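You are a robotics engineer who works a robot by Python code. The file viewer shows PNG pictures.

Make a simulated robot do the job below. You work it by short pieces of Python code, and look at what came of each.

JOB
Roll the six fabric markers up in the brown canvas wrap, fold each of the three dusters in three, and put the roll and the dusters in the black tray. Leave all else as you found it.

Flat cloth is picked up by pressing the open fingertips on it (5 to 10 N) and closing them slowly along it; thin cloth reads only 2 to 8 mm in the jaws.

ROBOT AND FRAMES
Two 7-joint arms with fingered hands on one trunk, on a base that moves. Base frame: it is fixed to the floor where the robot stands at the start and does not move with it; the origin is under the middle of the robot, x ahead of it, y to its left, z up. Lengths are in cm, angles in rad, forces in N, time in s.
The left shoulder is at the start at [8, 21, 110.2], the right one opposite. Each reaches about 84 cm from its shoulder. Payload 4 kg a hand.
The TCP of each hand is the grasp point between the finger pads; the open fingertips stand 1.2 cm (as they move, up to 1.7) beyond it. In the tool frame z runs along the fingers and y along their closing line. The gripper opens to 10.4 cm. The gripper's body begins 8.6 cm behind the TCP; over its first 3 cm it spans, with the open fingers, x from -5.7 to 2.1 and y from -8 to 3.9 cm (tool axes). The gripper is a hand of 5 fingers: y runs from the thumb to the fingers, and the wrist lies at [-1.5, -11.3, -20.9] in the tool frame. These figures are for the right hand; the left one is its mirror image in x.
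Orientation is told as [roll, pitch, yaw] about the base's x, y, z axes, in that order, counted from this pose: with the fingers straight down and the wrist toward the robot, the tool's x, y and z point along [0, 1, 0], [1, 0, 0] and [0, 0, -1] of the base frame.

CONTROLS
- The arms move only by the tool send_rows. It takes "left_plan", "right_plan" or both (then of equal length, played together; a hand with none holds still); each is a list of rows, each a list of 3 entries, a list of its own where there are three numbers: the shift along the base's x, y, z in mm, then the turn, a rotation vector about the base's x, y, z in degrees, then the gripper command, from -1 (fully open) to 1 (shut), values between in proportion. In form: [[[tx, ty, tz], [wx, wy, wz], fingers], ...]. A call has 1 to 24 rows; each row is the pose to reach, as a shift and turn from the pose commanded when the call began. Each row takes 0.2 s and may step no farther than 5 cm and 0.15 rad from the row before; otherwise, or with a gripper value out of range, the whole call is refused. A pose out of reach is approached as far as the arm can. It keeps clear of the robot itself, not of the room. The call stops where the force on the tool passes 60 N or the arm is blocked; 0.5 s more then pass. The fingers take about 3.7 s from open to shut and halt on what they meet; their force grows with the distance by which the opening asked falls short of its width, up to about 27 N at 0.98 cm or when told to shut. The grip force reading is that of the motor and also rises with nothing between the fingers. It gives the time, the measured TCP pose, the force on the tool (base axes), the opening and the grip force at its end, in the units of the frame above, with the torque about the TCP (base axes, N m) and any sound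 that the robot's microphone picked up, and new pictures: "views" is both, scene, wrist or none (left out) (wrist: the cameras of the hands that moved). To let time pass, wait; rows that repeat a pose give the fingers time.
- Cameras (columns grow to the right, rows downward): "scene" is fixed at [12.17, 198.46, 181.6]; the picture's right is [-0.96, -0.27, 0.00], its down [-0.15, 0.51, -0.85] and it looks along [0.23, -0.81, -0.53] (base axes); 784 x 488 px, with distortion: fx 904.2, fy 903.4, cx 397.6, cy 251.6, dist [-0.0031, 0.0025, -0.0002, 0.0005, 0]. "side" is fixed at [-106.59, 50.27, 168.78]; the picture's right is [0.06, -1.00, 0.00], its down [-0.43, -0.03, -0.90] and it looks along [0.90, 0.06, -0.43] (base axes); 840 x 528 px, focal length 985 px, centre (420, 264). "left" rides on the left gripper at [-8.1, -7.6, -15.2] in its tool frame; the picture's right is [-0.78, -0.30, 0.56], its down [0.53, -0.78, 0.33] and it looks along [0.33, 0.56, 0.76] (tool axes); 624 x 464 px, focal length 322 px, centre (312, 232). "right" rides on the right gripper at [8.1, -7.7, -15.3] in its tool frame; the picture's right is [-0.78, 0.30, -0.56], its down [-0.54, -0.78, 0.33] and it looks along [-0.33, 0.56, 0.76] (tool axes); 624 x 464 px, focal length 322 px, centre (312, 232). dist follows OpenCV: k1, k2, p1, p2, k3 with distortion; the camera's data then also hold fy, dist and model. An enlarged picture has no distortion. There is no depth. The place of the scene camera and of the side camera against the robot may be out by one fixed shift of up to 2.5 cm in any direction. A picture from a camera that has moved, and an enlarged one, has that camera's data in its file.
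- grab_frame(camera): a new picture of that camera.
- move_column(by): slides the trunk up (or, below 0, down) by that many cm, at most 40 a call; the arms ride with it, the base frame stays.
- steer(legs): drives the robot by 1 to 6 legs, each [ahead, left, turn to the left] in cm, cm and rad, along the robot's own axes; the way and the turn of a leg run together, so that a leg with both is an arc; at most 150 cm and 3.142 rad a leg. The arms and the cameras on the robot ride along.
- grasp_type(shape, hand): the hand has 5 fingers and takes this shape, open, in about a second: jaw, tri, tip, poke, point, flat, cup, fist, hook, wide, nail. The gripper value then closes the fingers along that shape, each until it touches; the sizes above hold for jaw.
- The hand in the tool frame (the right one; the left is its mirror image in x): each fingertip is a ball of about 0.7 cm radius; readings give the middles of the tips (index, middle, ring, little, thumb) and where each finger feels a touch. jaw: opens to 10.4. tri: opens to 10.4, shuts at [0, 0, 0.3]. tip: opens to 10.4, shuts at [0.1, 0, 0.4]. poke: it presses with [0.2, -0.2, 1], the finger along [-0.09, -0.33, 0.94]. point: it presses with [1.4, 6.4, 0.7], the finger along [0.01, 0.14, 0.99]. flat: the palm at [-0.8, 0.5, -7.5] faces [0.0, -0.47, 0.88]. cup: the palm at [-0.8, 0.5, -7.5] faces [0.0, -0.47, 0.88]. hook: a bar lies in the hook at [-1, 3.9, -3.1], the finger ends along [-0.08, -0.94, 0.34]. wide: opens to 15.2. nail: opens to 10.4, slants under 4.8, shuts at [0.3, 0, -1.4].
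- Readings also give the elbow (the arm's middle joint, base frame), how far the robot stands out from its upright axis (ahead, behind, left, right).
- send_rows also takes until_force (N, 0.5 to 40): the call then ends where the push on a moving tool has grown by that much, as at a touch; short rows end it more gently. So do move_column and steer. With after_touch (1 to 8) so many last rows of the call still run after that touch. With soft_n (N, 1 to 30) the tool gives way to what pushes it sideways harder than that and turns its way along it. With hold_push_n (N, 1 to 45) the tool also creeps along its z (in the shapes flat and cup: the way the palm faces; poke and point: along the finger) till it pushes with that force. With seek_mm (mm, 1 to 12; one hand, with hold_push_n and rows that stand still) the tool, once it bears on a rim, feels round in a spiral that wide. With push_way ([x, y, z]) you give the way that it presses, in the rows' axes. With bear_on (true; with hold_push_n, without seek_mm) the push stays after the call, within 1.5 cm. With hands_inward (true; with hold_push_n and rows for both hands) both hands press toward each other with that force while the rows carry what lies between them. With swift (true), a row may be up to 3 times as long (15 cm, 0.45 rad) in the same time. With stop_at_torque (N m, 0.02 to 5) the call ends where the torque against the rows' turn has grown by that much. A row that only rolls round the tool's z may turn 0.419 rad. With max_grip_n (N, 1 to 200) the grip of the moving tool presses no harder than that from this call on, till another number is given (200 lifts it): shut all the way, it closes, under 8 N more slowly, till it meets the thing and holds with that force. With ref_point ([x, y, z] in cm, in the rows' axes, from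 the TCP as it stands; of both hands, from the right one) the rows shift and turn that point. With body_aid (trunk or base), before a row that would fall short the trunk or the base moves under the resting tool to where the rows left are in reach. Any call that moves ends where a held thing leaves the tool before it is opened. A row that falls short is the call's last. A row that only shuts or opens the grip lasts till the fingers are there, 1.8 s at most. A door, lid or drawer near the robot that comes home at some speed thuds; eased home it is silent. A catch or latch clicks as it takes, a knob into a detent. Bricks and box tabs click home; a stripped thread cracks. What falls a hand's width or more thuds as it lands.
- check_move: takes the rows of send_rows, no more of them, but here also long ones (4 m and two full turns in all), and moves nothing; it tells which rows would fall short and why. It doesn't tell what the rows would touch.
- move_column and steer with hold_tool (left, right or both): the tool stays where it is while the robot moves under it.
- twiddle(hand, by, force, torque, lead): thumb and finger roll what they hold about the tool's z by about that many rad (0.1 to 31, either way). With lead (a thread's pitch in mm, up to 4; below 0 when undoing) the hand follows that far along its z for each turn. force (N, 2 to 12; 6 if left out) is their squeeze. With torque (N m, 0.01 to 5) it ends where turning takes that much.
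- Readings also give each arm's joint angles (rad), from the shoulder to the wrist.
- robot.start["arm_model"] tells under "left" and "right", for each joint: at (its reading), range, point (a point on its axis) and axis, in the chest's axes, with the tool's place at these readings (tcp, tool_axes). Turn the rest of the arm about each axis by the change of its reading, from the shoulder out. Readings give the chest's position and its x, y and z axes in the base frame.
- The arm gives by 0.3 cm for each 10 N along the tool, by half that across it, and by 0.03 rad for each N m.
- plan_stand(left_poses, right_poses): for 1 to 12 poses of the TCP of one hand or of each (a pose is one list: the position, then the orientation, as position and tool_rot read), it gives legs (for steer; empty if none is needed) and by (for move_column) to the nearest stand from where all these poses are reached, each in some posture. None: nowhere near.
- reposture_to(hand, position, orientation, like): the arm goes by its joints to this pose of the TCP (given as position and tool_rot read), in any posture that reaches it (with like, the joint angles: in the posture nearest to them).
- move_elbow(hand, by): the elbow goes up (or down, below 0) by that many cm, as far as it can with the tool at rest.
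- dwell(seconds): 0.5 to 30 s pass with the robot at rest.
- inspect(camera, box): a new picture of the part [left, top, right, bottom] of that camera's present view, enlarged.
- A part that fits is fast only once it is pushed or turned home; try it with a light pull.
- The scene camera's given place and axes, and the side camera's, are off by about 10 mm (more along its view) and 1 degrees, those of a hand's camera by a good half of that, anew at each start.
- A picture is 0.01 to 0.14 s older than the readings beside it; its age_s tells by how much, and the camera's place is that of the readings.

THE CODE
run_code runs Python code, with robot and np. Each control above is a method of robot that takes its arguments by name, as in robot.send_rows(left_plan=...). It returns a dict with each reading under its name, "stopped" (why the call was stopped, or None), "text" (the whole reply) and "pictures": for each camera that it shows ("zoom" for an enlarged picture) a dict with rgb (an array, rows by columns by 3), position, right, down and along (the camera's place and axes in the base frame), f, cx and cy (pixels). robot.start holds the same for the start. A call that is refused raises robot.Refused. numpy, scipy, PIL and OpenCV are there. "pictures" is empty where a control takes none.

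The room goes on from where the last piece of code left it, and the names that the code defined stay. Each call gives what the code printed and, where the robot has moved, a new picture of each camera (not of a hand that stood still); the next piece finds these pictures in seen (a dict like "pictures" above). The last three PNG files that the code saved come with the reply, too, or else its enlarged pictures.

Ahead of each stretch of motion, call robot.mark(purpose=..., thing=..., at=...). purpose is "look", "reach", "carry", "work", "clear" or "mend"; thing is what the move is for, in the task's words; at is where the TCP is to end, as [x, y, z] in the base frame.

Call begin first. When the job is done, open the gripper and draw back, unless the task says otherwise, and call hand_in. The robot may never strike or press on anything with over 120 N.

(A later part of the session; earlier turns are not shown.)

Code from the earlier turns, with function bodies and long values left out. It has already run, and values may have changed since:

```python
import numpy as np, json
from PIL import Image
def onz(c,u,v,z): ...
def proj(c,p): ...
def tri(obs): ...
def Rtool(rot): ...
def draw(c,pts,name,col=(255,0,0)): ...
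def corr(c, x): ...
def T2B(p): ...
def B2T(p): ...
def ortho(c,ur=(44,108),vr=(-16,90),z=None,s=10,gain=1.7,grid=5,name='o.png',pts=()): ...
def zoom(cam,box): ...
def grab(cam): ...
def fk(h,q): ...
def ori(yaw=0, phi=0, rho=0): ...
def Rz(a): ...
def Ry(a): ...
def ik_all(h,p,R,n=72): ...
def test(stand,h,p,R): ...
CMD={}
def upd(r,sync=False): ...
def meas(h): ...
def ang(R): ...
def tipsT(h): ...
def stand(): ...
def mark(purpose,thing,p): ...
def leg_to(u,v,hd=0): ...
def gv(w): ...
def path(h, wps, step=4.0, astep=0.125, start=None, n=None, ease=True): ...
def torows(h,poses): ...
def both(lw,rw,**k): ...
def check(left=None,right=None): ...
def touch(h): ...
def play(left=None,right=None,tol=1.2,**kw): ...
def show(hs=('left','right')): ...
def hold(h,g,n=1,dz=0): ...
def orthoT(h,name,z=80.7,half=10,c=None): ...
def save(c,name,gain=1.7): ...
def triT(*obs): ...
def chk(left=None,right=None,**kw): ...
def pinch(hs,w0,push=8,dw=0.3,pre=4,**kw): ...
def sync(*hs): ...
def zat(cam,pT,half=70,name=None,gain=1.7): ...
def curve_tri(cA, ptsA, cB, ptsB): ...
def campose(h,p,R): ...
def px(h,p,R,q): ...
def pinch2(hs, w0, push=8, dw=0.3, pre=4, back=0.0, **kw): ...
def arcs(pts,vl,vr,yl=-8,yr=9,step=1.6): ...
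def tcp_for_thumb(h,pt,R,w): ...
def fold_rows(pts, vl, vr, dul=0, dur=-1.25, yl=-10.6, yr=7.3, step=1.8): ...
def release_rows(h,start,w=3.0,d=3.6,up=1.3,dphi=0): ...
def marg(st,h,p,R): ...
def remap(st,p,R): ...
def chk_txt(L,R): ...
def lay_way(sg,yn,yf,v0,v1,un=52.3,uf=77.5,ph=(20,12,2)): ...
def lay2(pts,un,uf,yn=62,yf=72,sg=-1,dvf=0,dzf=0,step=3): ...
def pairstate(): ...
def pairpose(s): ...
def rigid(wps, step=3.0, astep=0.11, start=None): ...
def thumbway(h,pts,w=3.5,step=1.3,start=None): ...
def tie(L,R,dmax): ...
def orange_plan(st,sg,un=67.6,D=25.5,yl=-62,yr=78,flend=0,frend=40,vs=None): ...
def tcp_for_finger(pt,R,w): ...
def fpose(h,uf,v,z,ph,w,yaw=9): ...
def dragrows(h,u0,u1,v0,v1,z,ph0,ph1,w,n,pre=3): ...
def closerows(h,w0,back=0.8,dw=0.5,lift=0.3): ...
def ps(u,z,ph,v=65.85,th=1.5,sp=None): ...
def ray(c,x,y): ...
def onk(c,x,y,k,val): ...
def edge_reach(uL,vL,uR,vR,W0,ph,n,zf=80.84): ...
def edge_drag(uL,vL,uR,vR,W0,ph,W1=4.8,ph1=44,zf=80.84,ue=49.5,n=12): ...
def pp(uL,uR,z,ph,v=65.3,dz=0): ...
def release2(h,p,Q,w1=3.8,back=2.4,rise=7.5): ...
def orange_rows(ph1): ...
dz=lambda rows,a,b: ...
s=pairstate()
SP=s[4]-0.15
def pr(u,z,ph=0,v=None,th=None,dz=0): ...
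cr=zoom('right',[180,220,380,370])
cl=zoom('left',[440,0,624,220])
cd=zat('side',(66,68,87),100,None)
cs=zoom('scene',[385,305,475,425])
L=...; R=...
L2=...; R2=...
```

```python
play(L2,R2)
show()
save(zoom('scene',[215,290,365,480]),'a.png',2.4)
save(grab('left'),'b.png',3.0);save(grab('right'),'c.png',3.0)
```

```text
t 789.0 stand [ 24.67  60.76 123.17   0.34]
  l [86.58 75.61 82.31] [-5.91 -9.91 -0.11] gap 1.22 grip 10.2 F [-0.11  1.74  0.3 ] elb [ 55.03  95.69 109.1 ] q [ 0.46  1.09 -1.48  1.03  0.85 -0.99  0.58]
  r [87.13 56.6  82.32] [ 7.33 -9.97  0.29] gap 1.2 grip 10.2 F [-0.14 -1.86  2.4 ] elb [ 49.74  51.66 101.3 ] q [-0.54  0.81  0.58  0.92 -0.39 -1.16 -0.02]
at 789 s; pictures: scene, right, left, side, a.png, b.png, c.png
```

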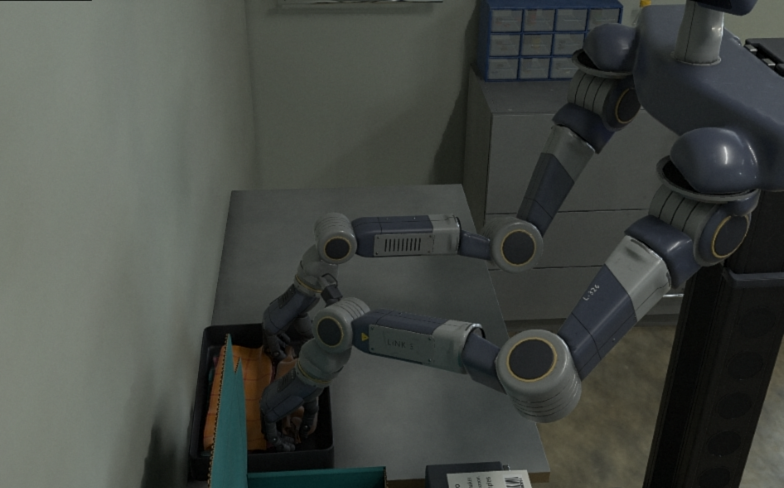

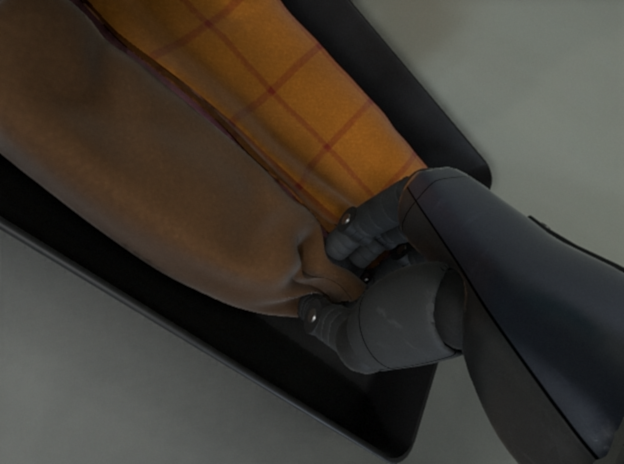

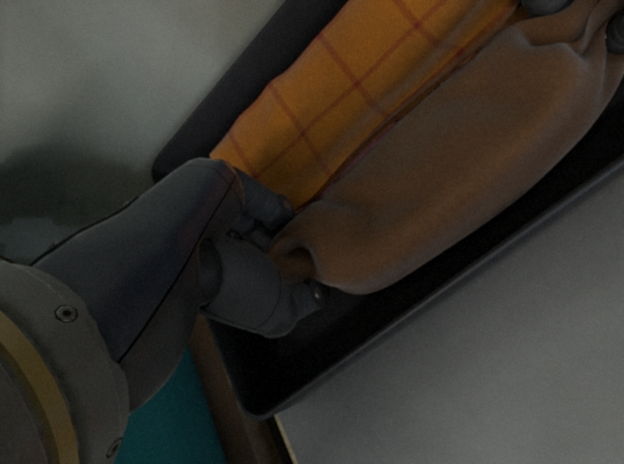

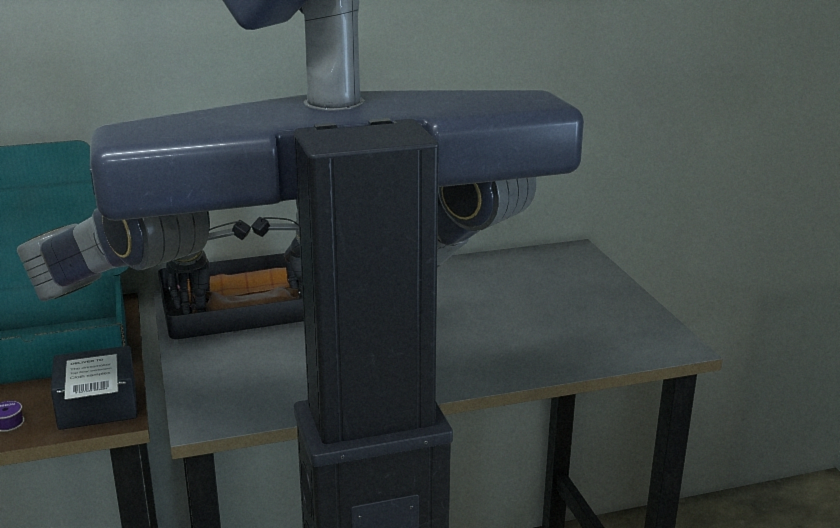

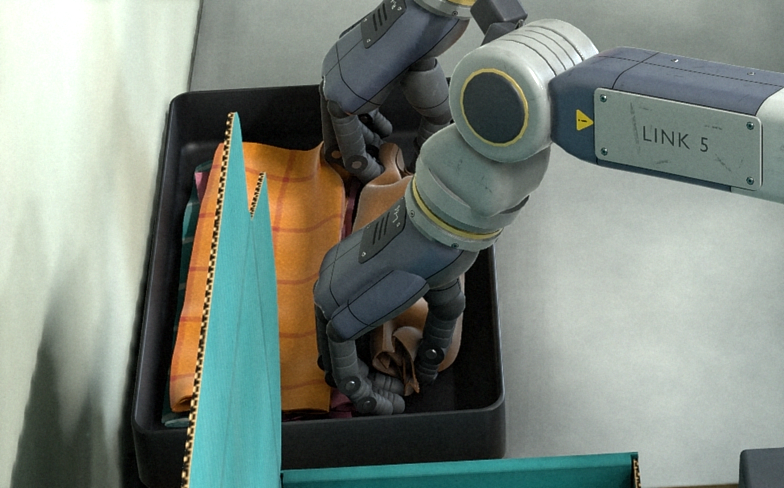

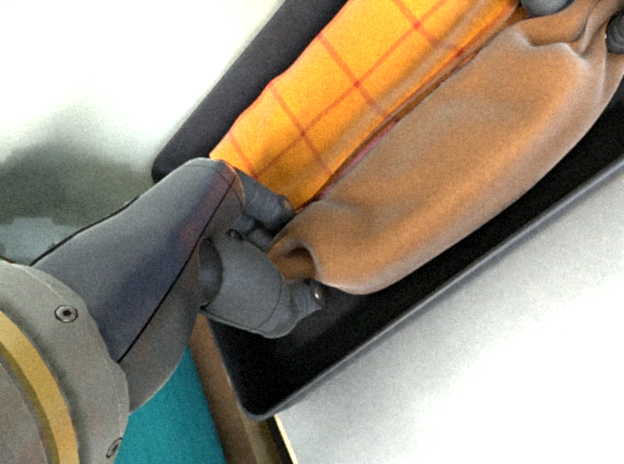

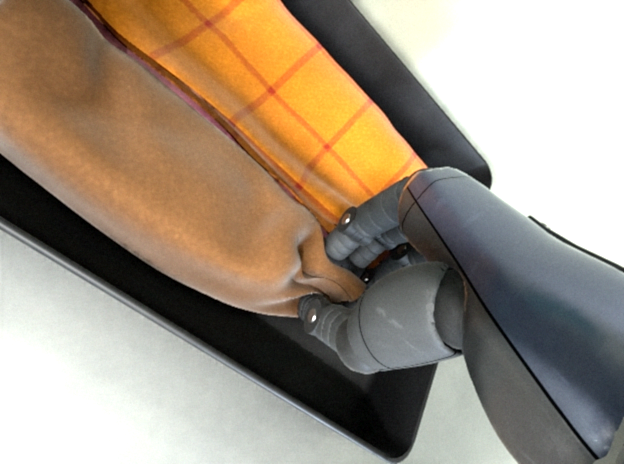

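```python
def out_rows(h):
    p,Q=CMD[h];a=ang(Q);sg=1 if h=='left' else -1
    seq=[(0,0,0,1.7),(0,0,0,2.2),(0,0,0,2.7),(0.05,0,0,3.2),(0.1,0,0.1,3.7),(0.15,0.1,0.2,4.2),(0.3,0.3,0.7,4.6),(0.45,0.5,1.5,5.0),(0.7,0.7,2.5,5.4),(0.95,0.9,3.6,5.9),(1.1,1.1,4.9,6.4),(1.1,1.3,6.5,6.8),(0.9,1.4,8.3,7),(0.5,1.4,9.8,7),(0.2,1.4,10.5,7)]
    return [(p+[du,sg*dv,dz_],ori(a[0],a[1]+max(0,dz_-4)*1.2),gv(w)) for du,dv,dz_,w in seq]
L=out_rows('left');R=out_rows('right')
mark('clear','roll of markers',L[-1][0])
if chk(L,R): play(L,R)
show()
save(zoom('scene',[185,300,365,488]),'a.png',2.4)
save(grab('left'),'b.png',2.6);save(grab('right'),'c.png',2.6)
```

```text
t 793.7 stand [ 24.67  60.76 123.18   0.34]
  l [86.74 77.05 92.84] [-5.79 -2.18 -0.  ] gap 6.97 grip 0.1 F [ 0.74  1.75 -1.8 ] elb [ 53.93  99.7  112.1 ] q [ 0.6   1.2  -1.42  1.33  0.82 -1.12  0.65]
  r [87.29 55.18 92.74] [ 7.21 -2.12  0.  ] gap 6.9 grip 0.0 F [ 1.45 -0.1  -1.1 ] elb [ 49.39  52.75 101.6 ] q [-0.59  0.82  0.58  1.25 -0.38 -1.33 -0.11]
at 794 s; pictures: scene, right, left, side, a.png, b.png, c.png
```

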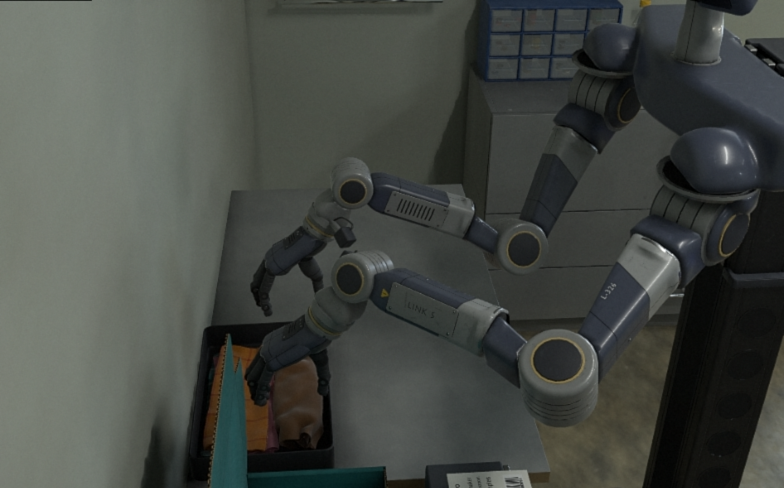

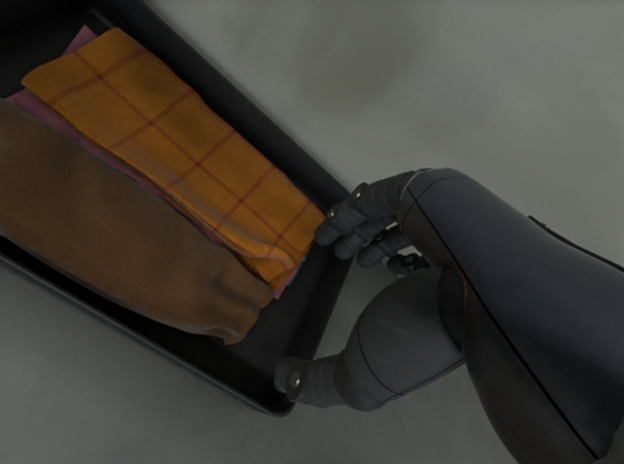

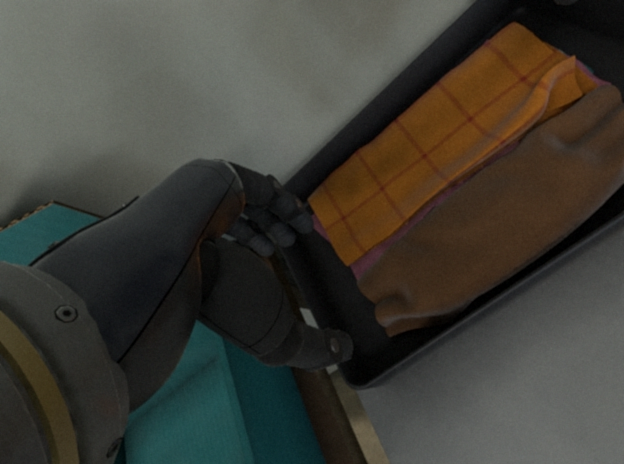

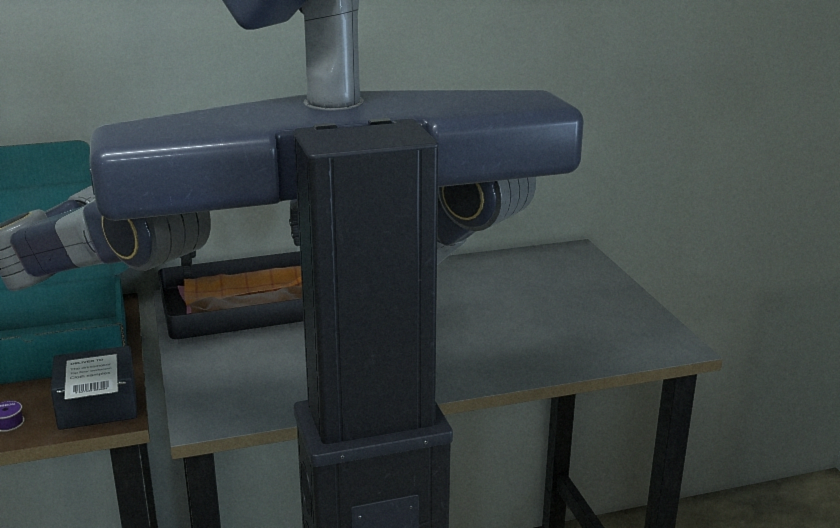

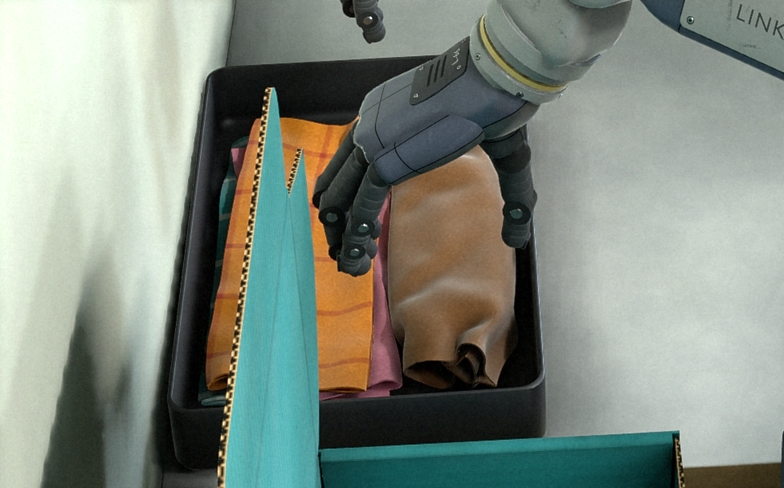

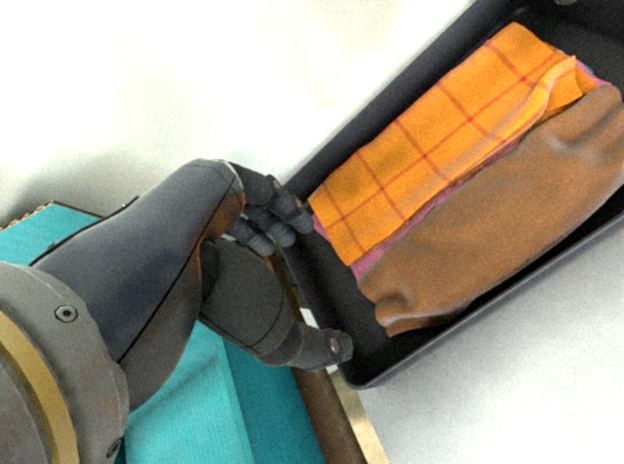

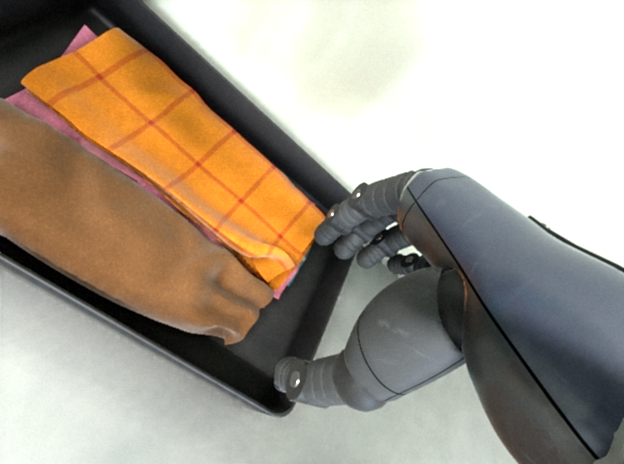

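```python
sync()
L,R=both([((78,78,96),ori(-7,6),-1),((64,78,98),ori(-8,18),-1)],[((78,53,96),ori(7,6),-1),((64,49,98),ori(8,18),-1)],step=4)
mark('clear','black tray',L[-1][0])
if chk(L,R): play(L,R)
show()
save(zoom('scene',[185,305,365,488]),'a.png',2.4)
s0=robot.start['pictures'];n0=grab('scene');n1=grab('side')
im=np.vstack([np.hstack([s0['scene']['rgb'],n0['rgb']])])
Image.fromarray(np.clip(im*1.6,0,255).astype(np.uint8)).save('b.png')
im=np.hstack([s0['side']['rgb'],n1['rgb']])
Image.fromarray(np.clip(im*1.6,0,255).astype(np.uint8)).save('c.png')
```

```text
t 795.8 stand [ 24.67  60.76 123.08   0.34]
  l [64.07 78.01 97.99] [-7.8  17.99  0.11] gap 9.68 grip 0.1 F [ 0.18  0.79 -0.8 ] elb [ 33.22 107.41 107.21] q [ 1.45  0.99 -1.99  2.43  0.13 -1.17  0.97]
  r [63.97 49.05 98.12] [ 7.9  17.99  0.29] gap 9.8 grip 0.0 F [1.31 0.38 0.7 ] elb [27.82 34.28 94.  ] q [-0.98 -0.2   0.59  2.43 -0.15 -1.34  0.29]
at 796 s; pictures: scene, right, left, side, a.png, b.png, c.png
```

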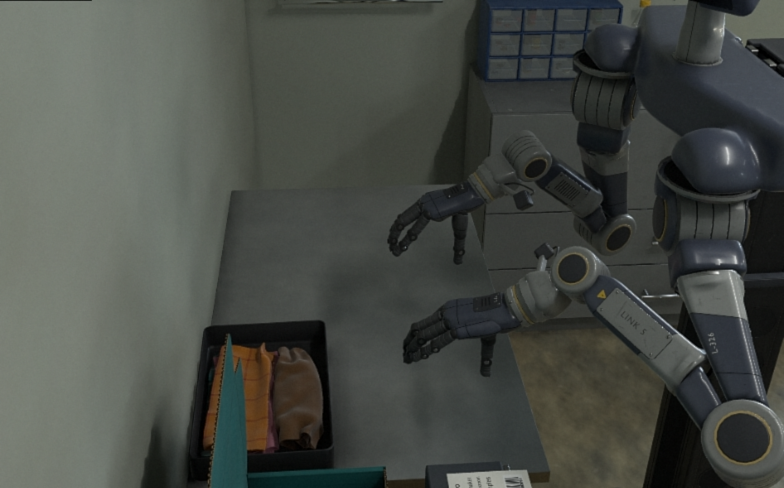

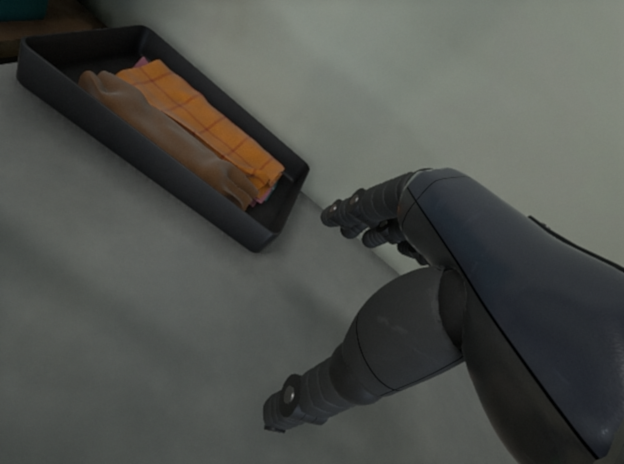

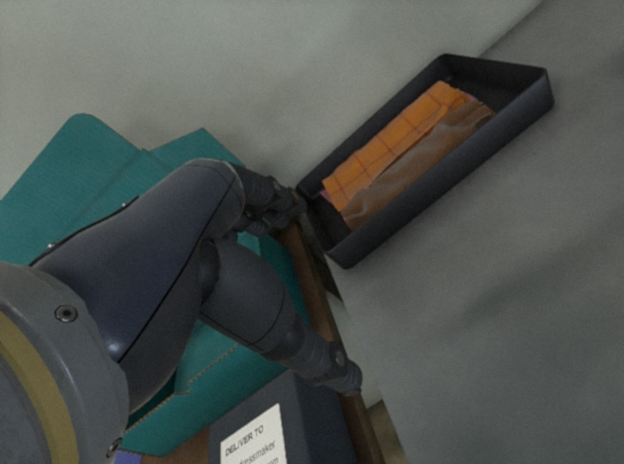

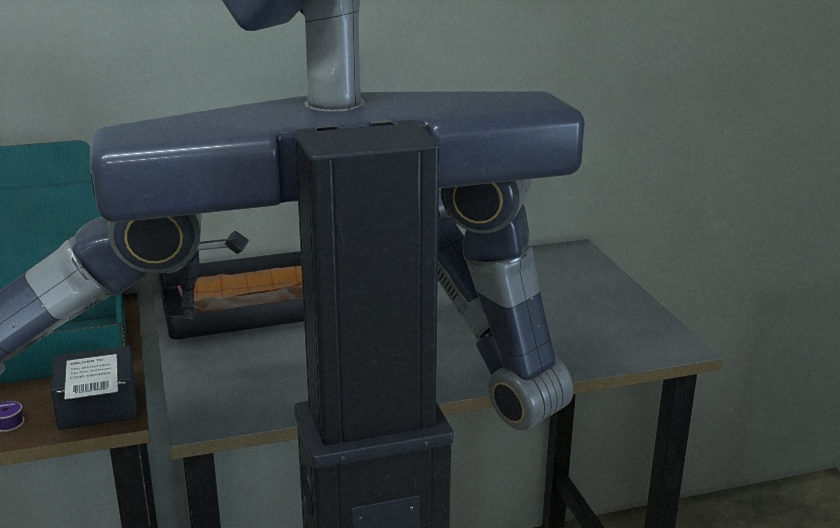

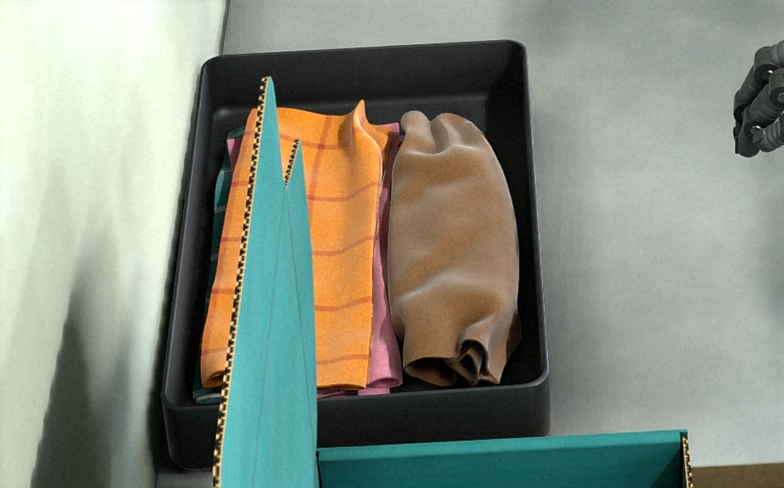

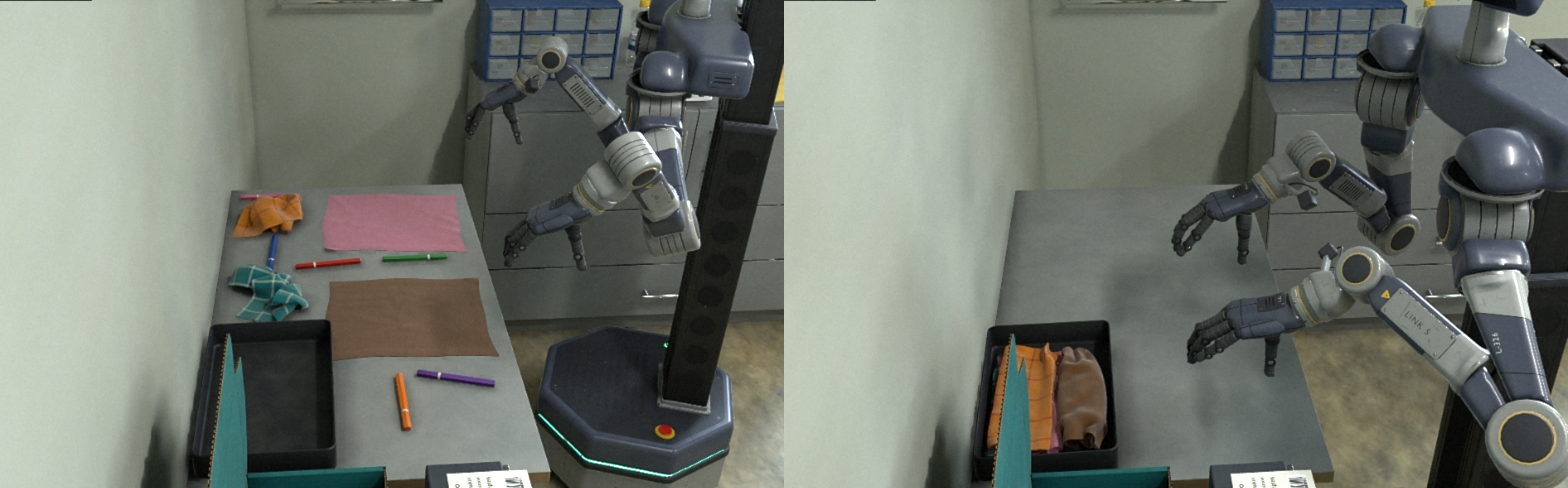

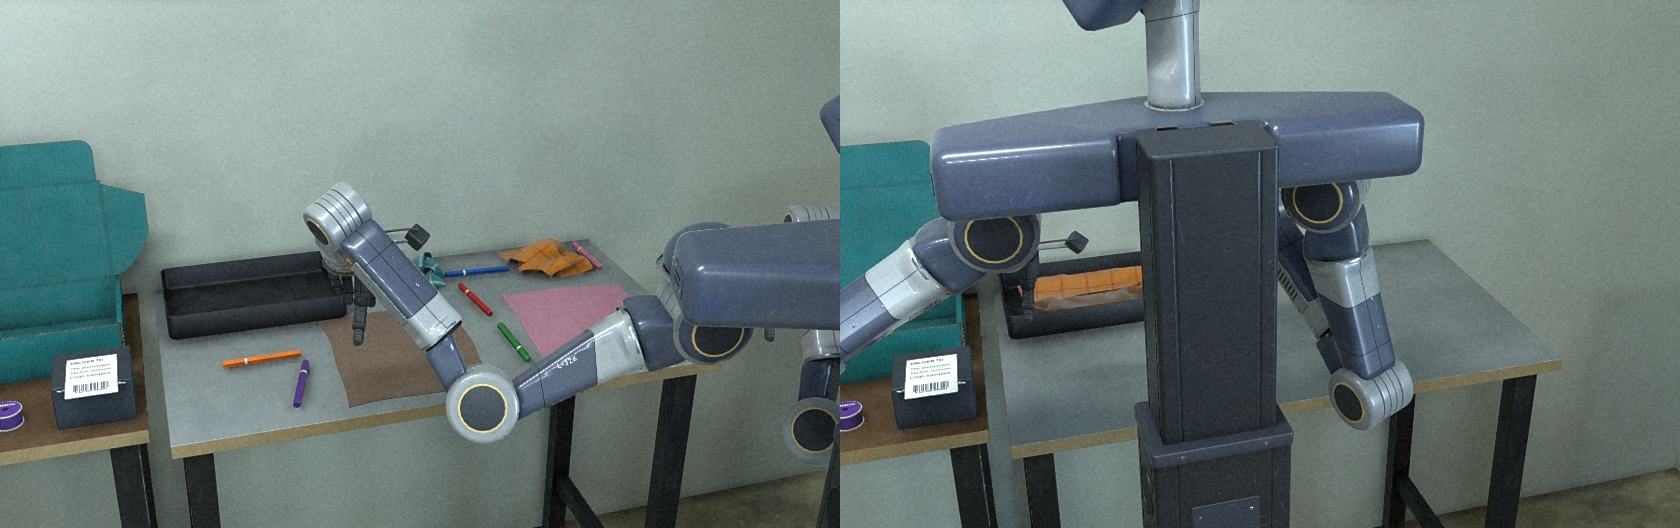

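```python
save(zoom('scene',[200,400,335,484]),'a.png',3.0)
save(zoom('right',[50,30,320,240]),'b.png',2.8)
save(zoom('left',[290,50,560,270]),'c.png',2.8)
```

```text
at 798 s; pictures: a.png, b.png, c.png
```

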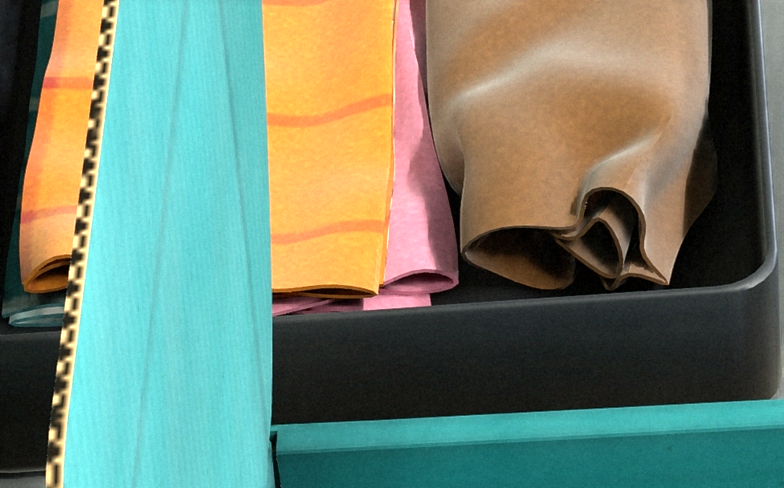

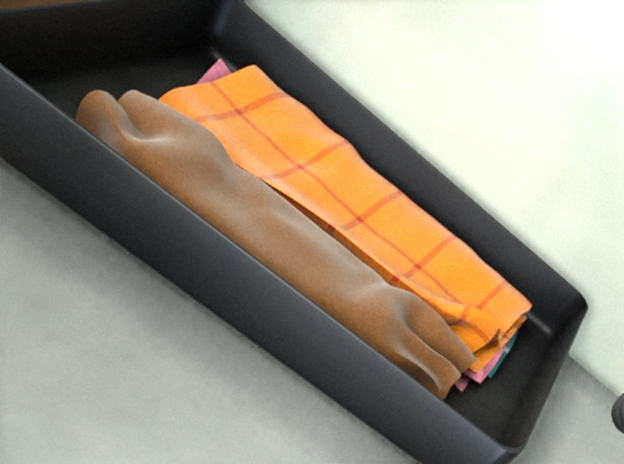

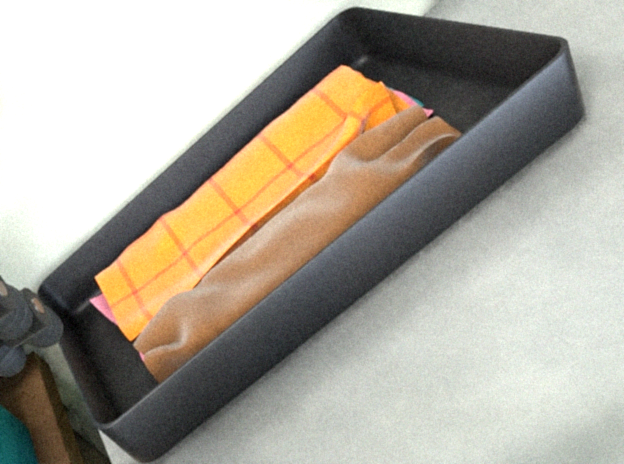

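Request:
hand_in()

```text
Handed in.
```

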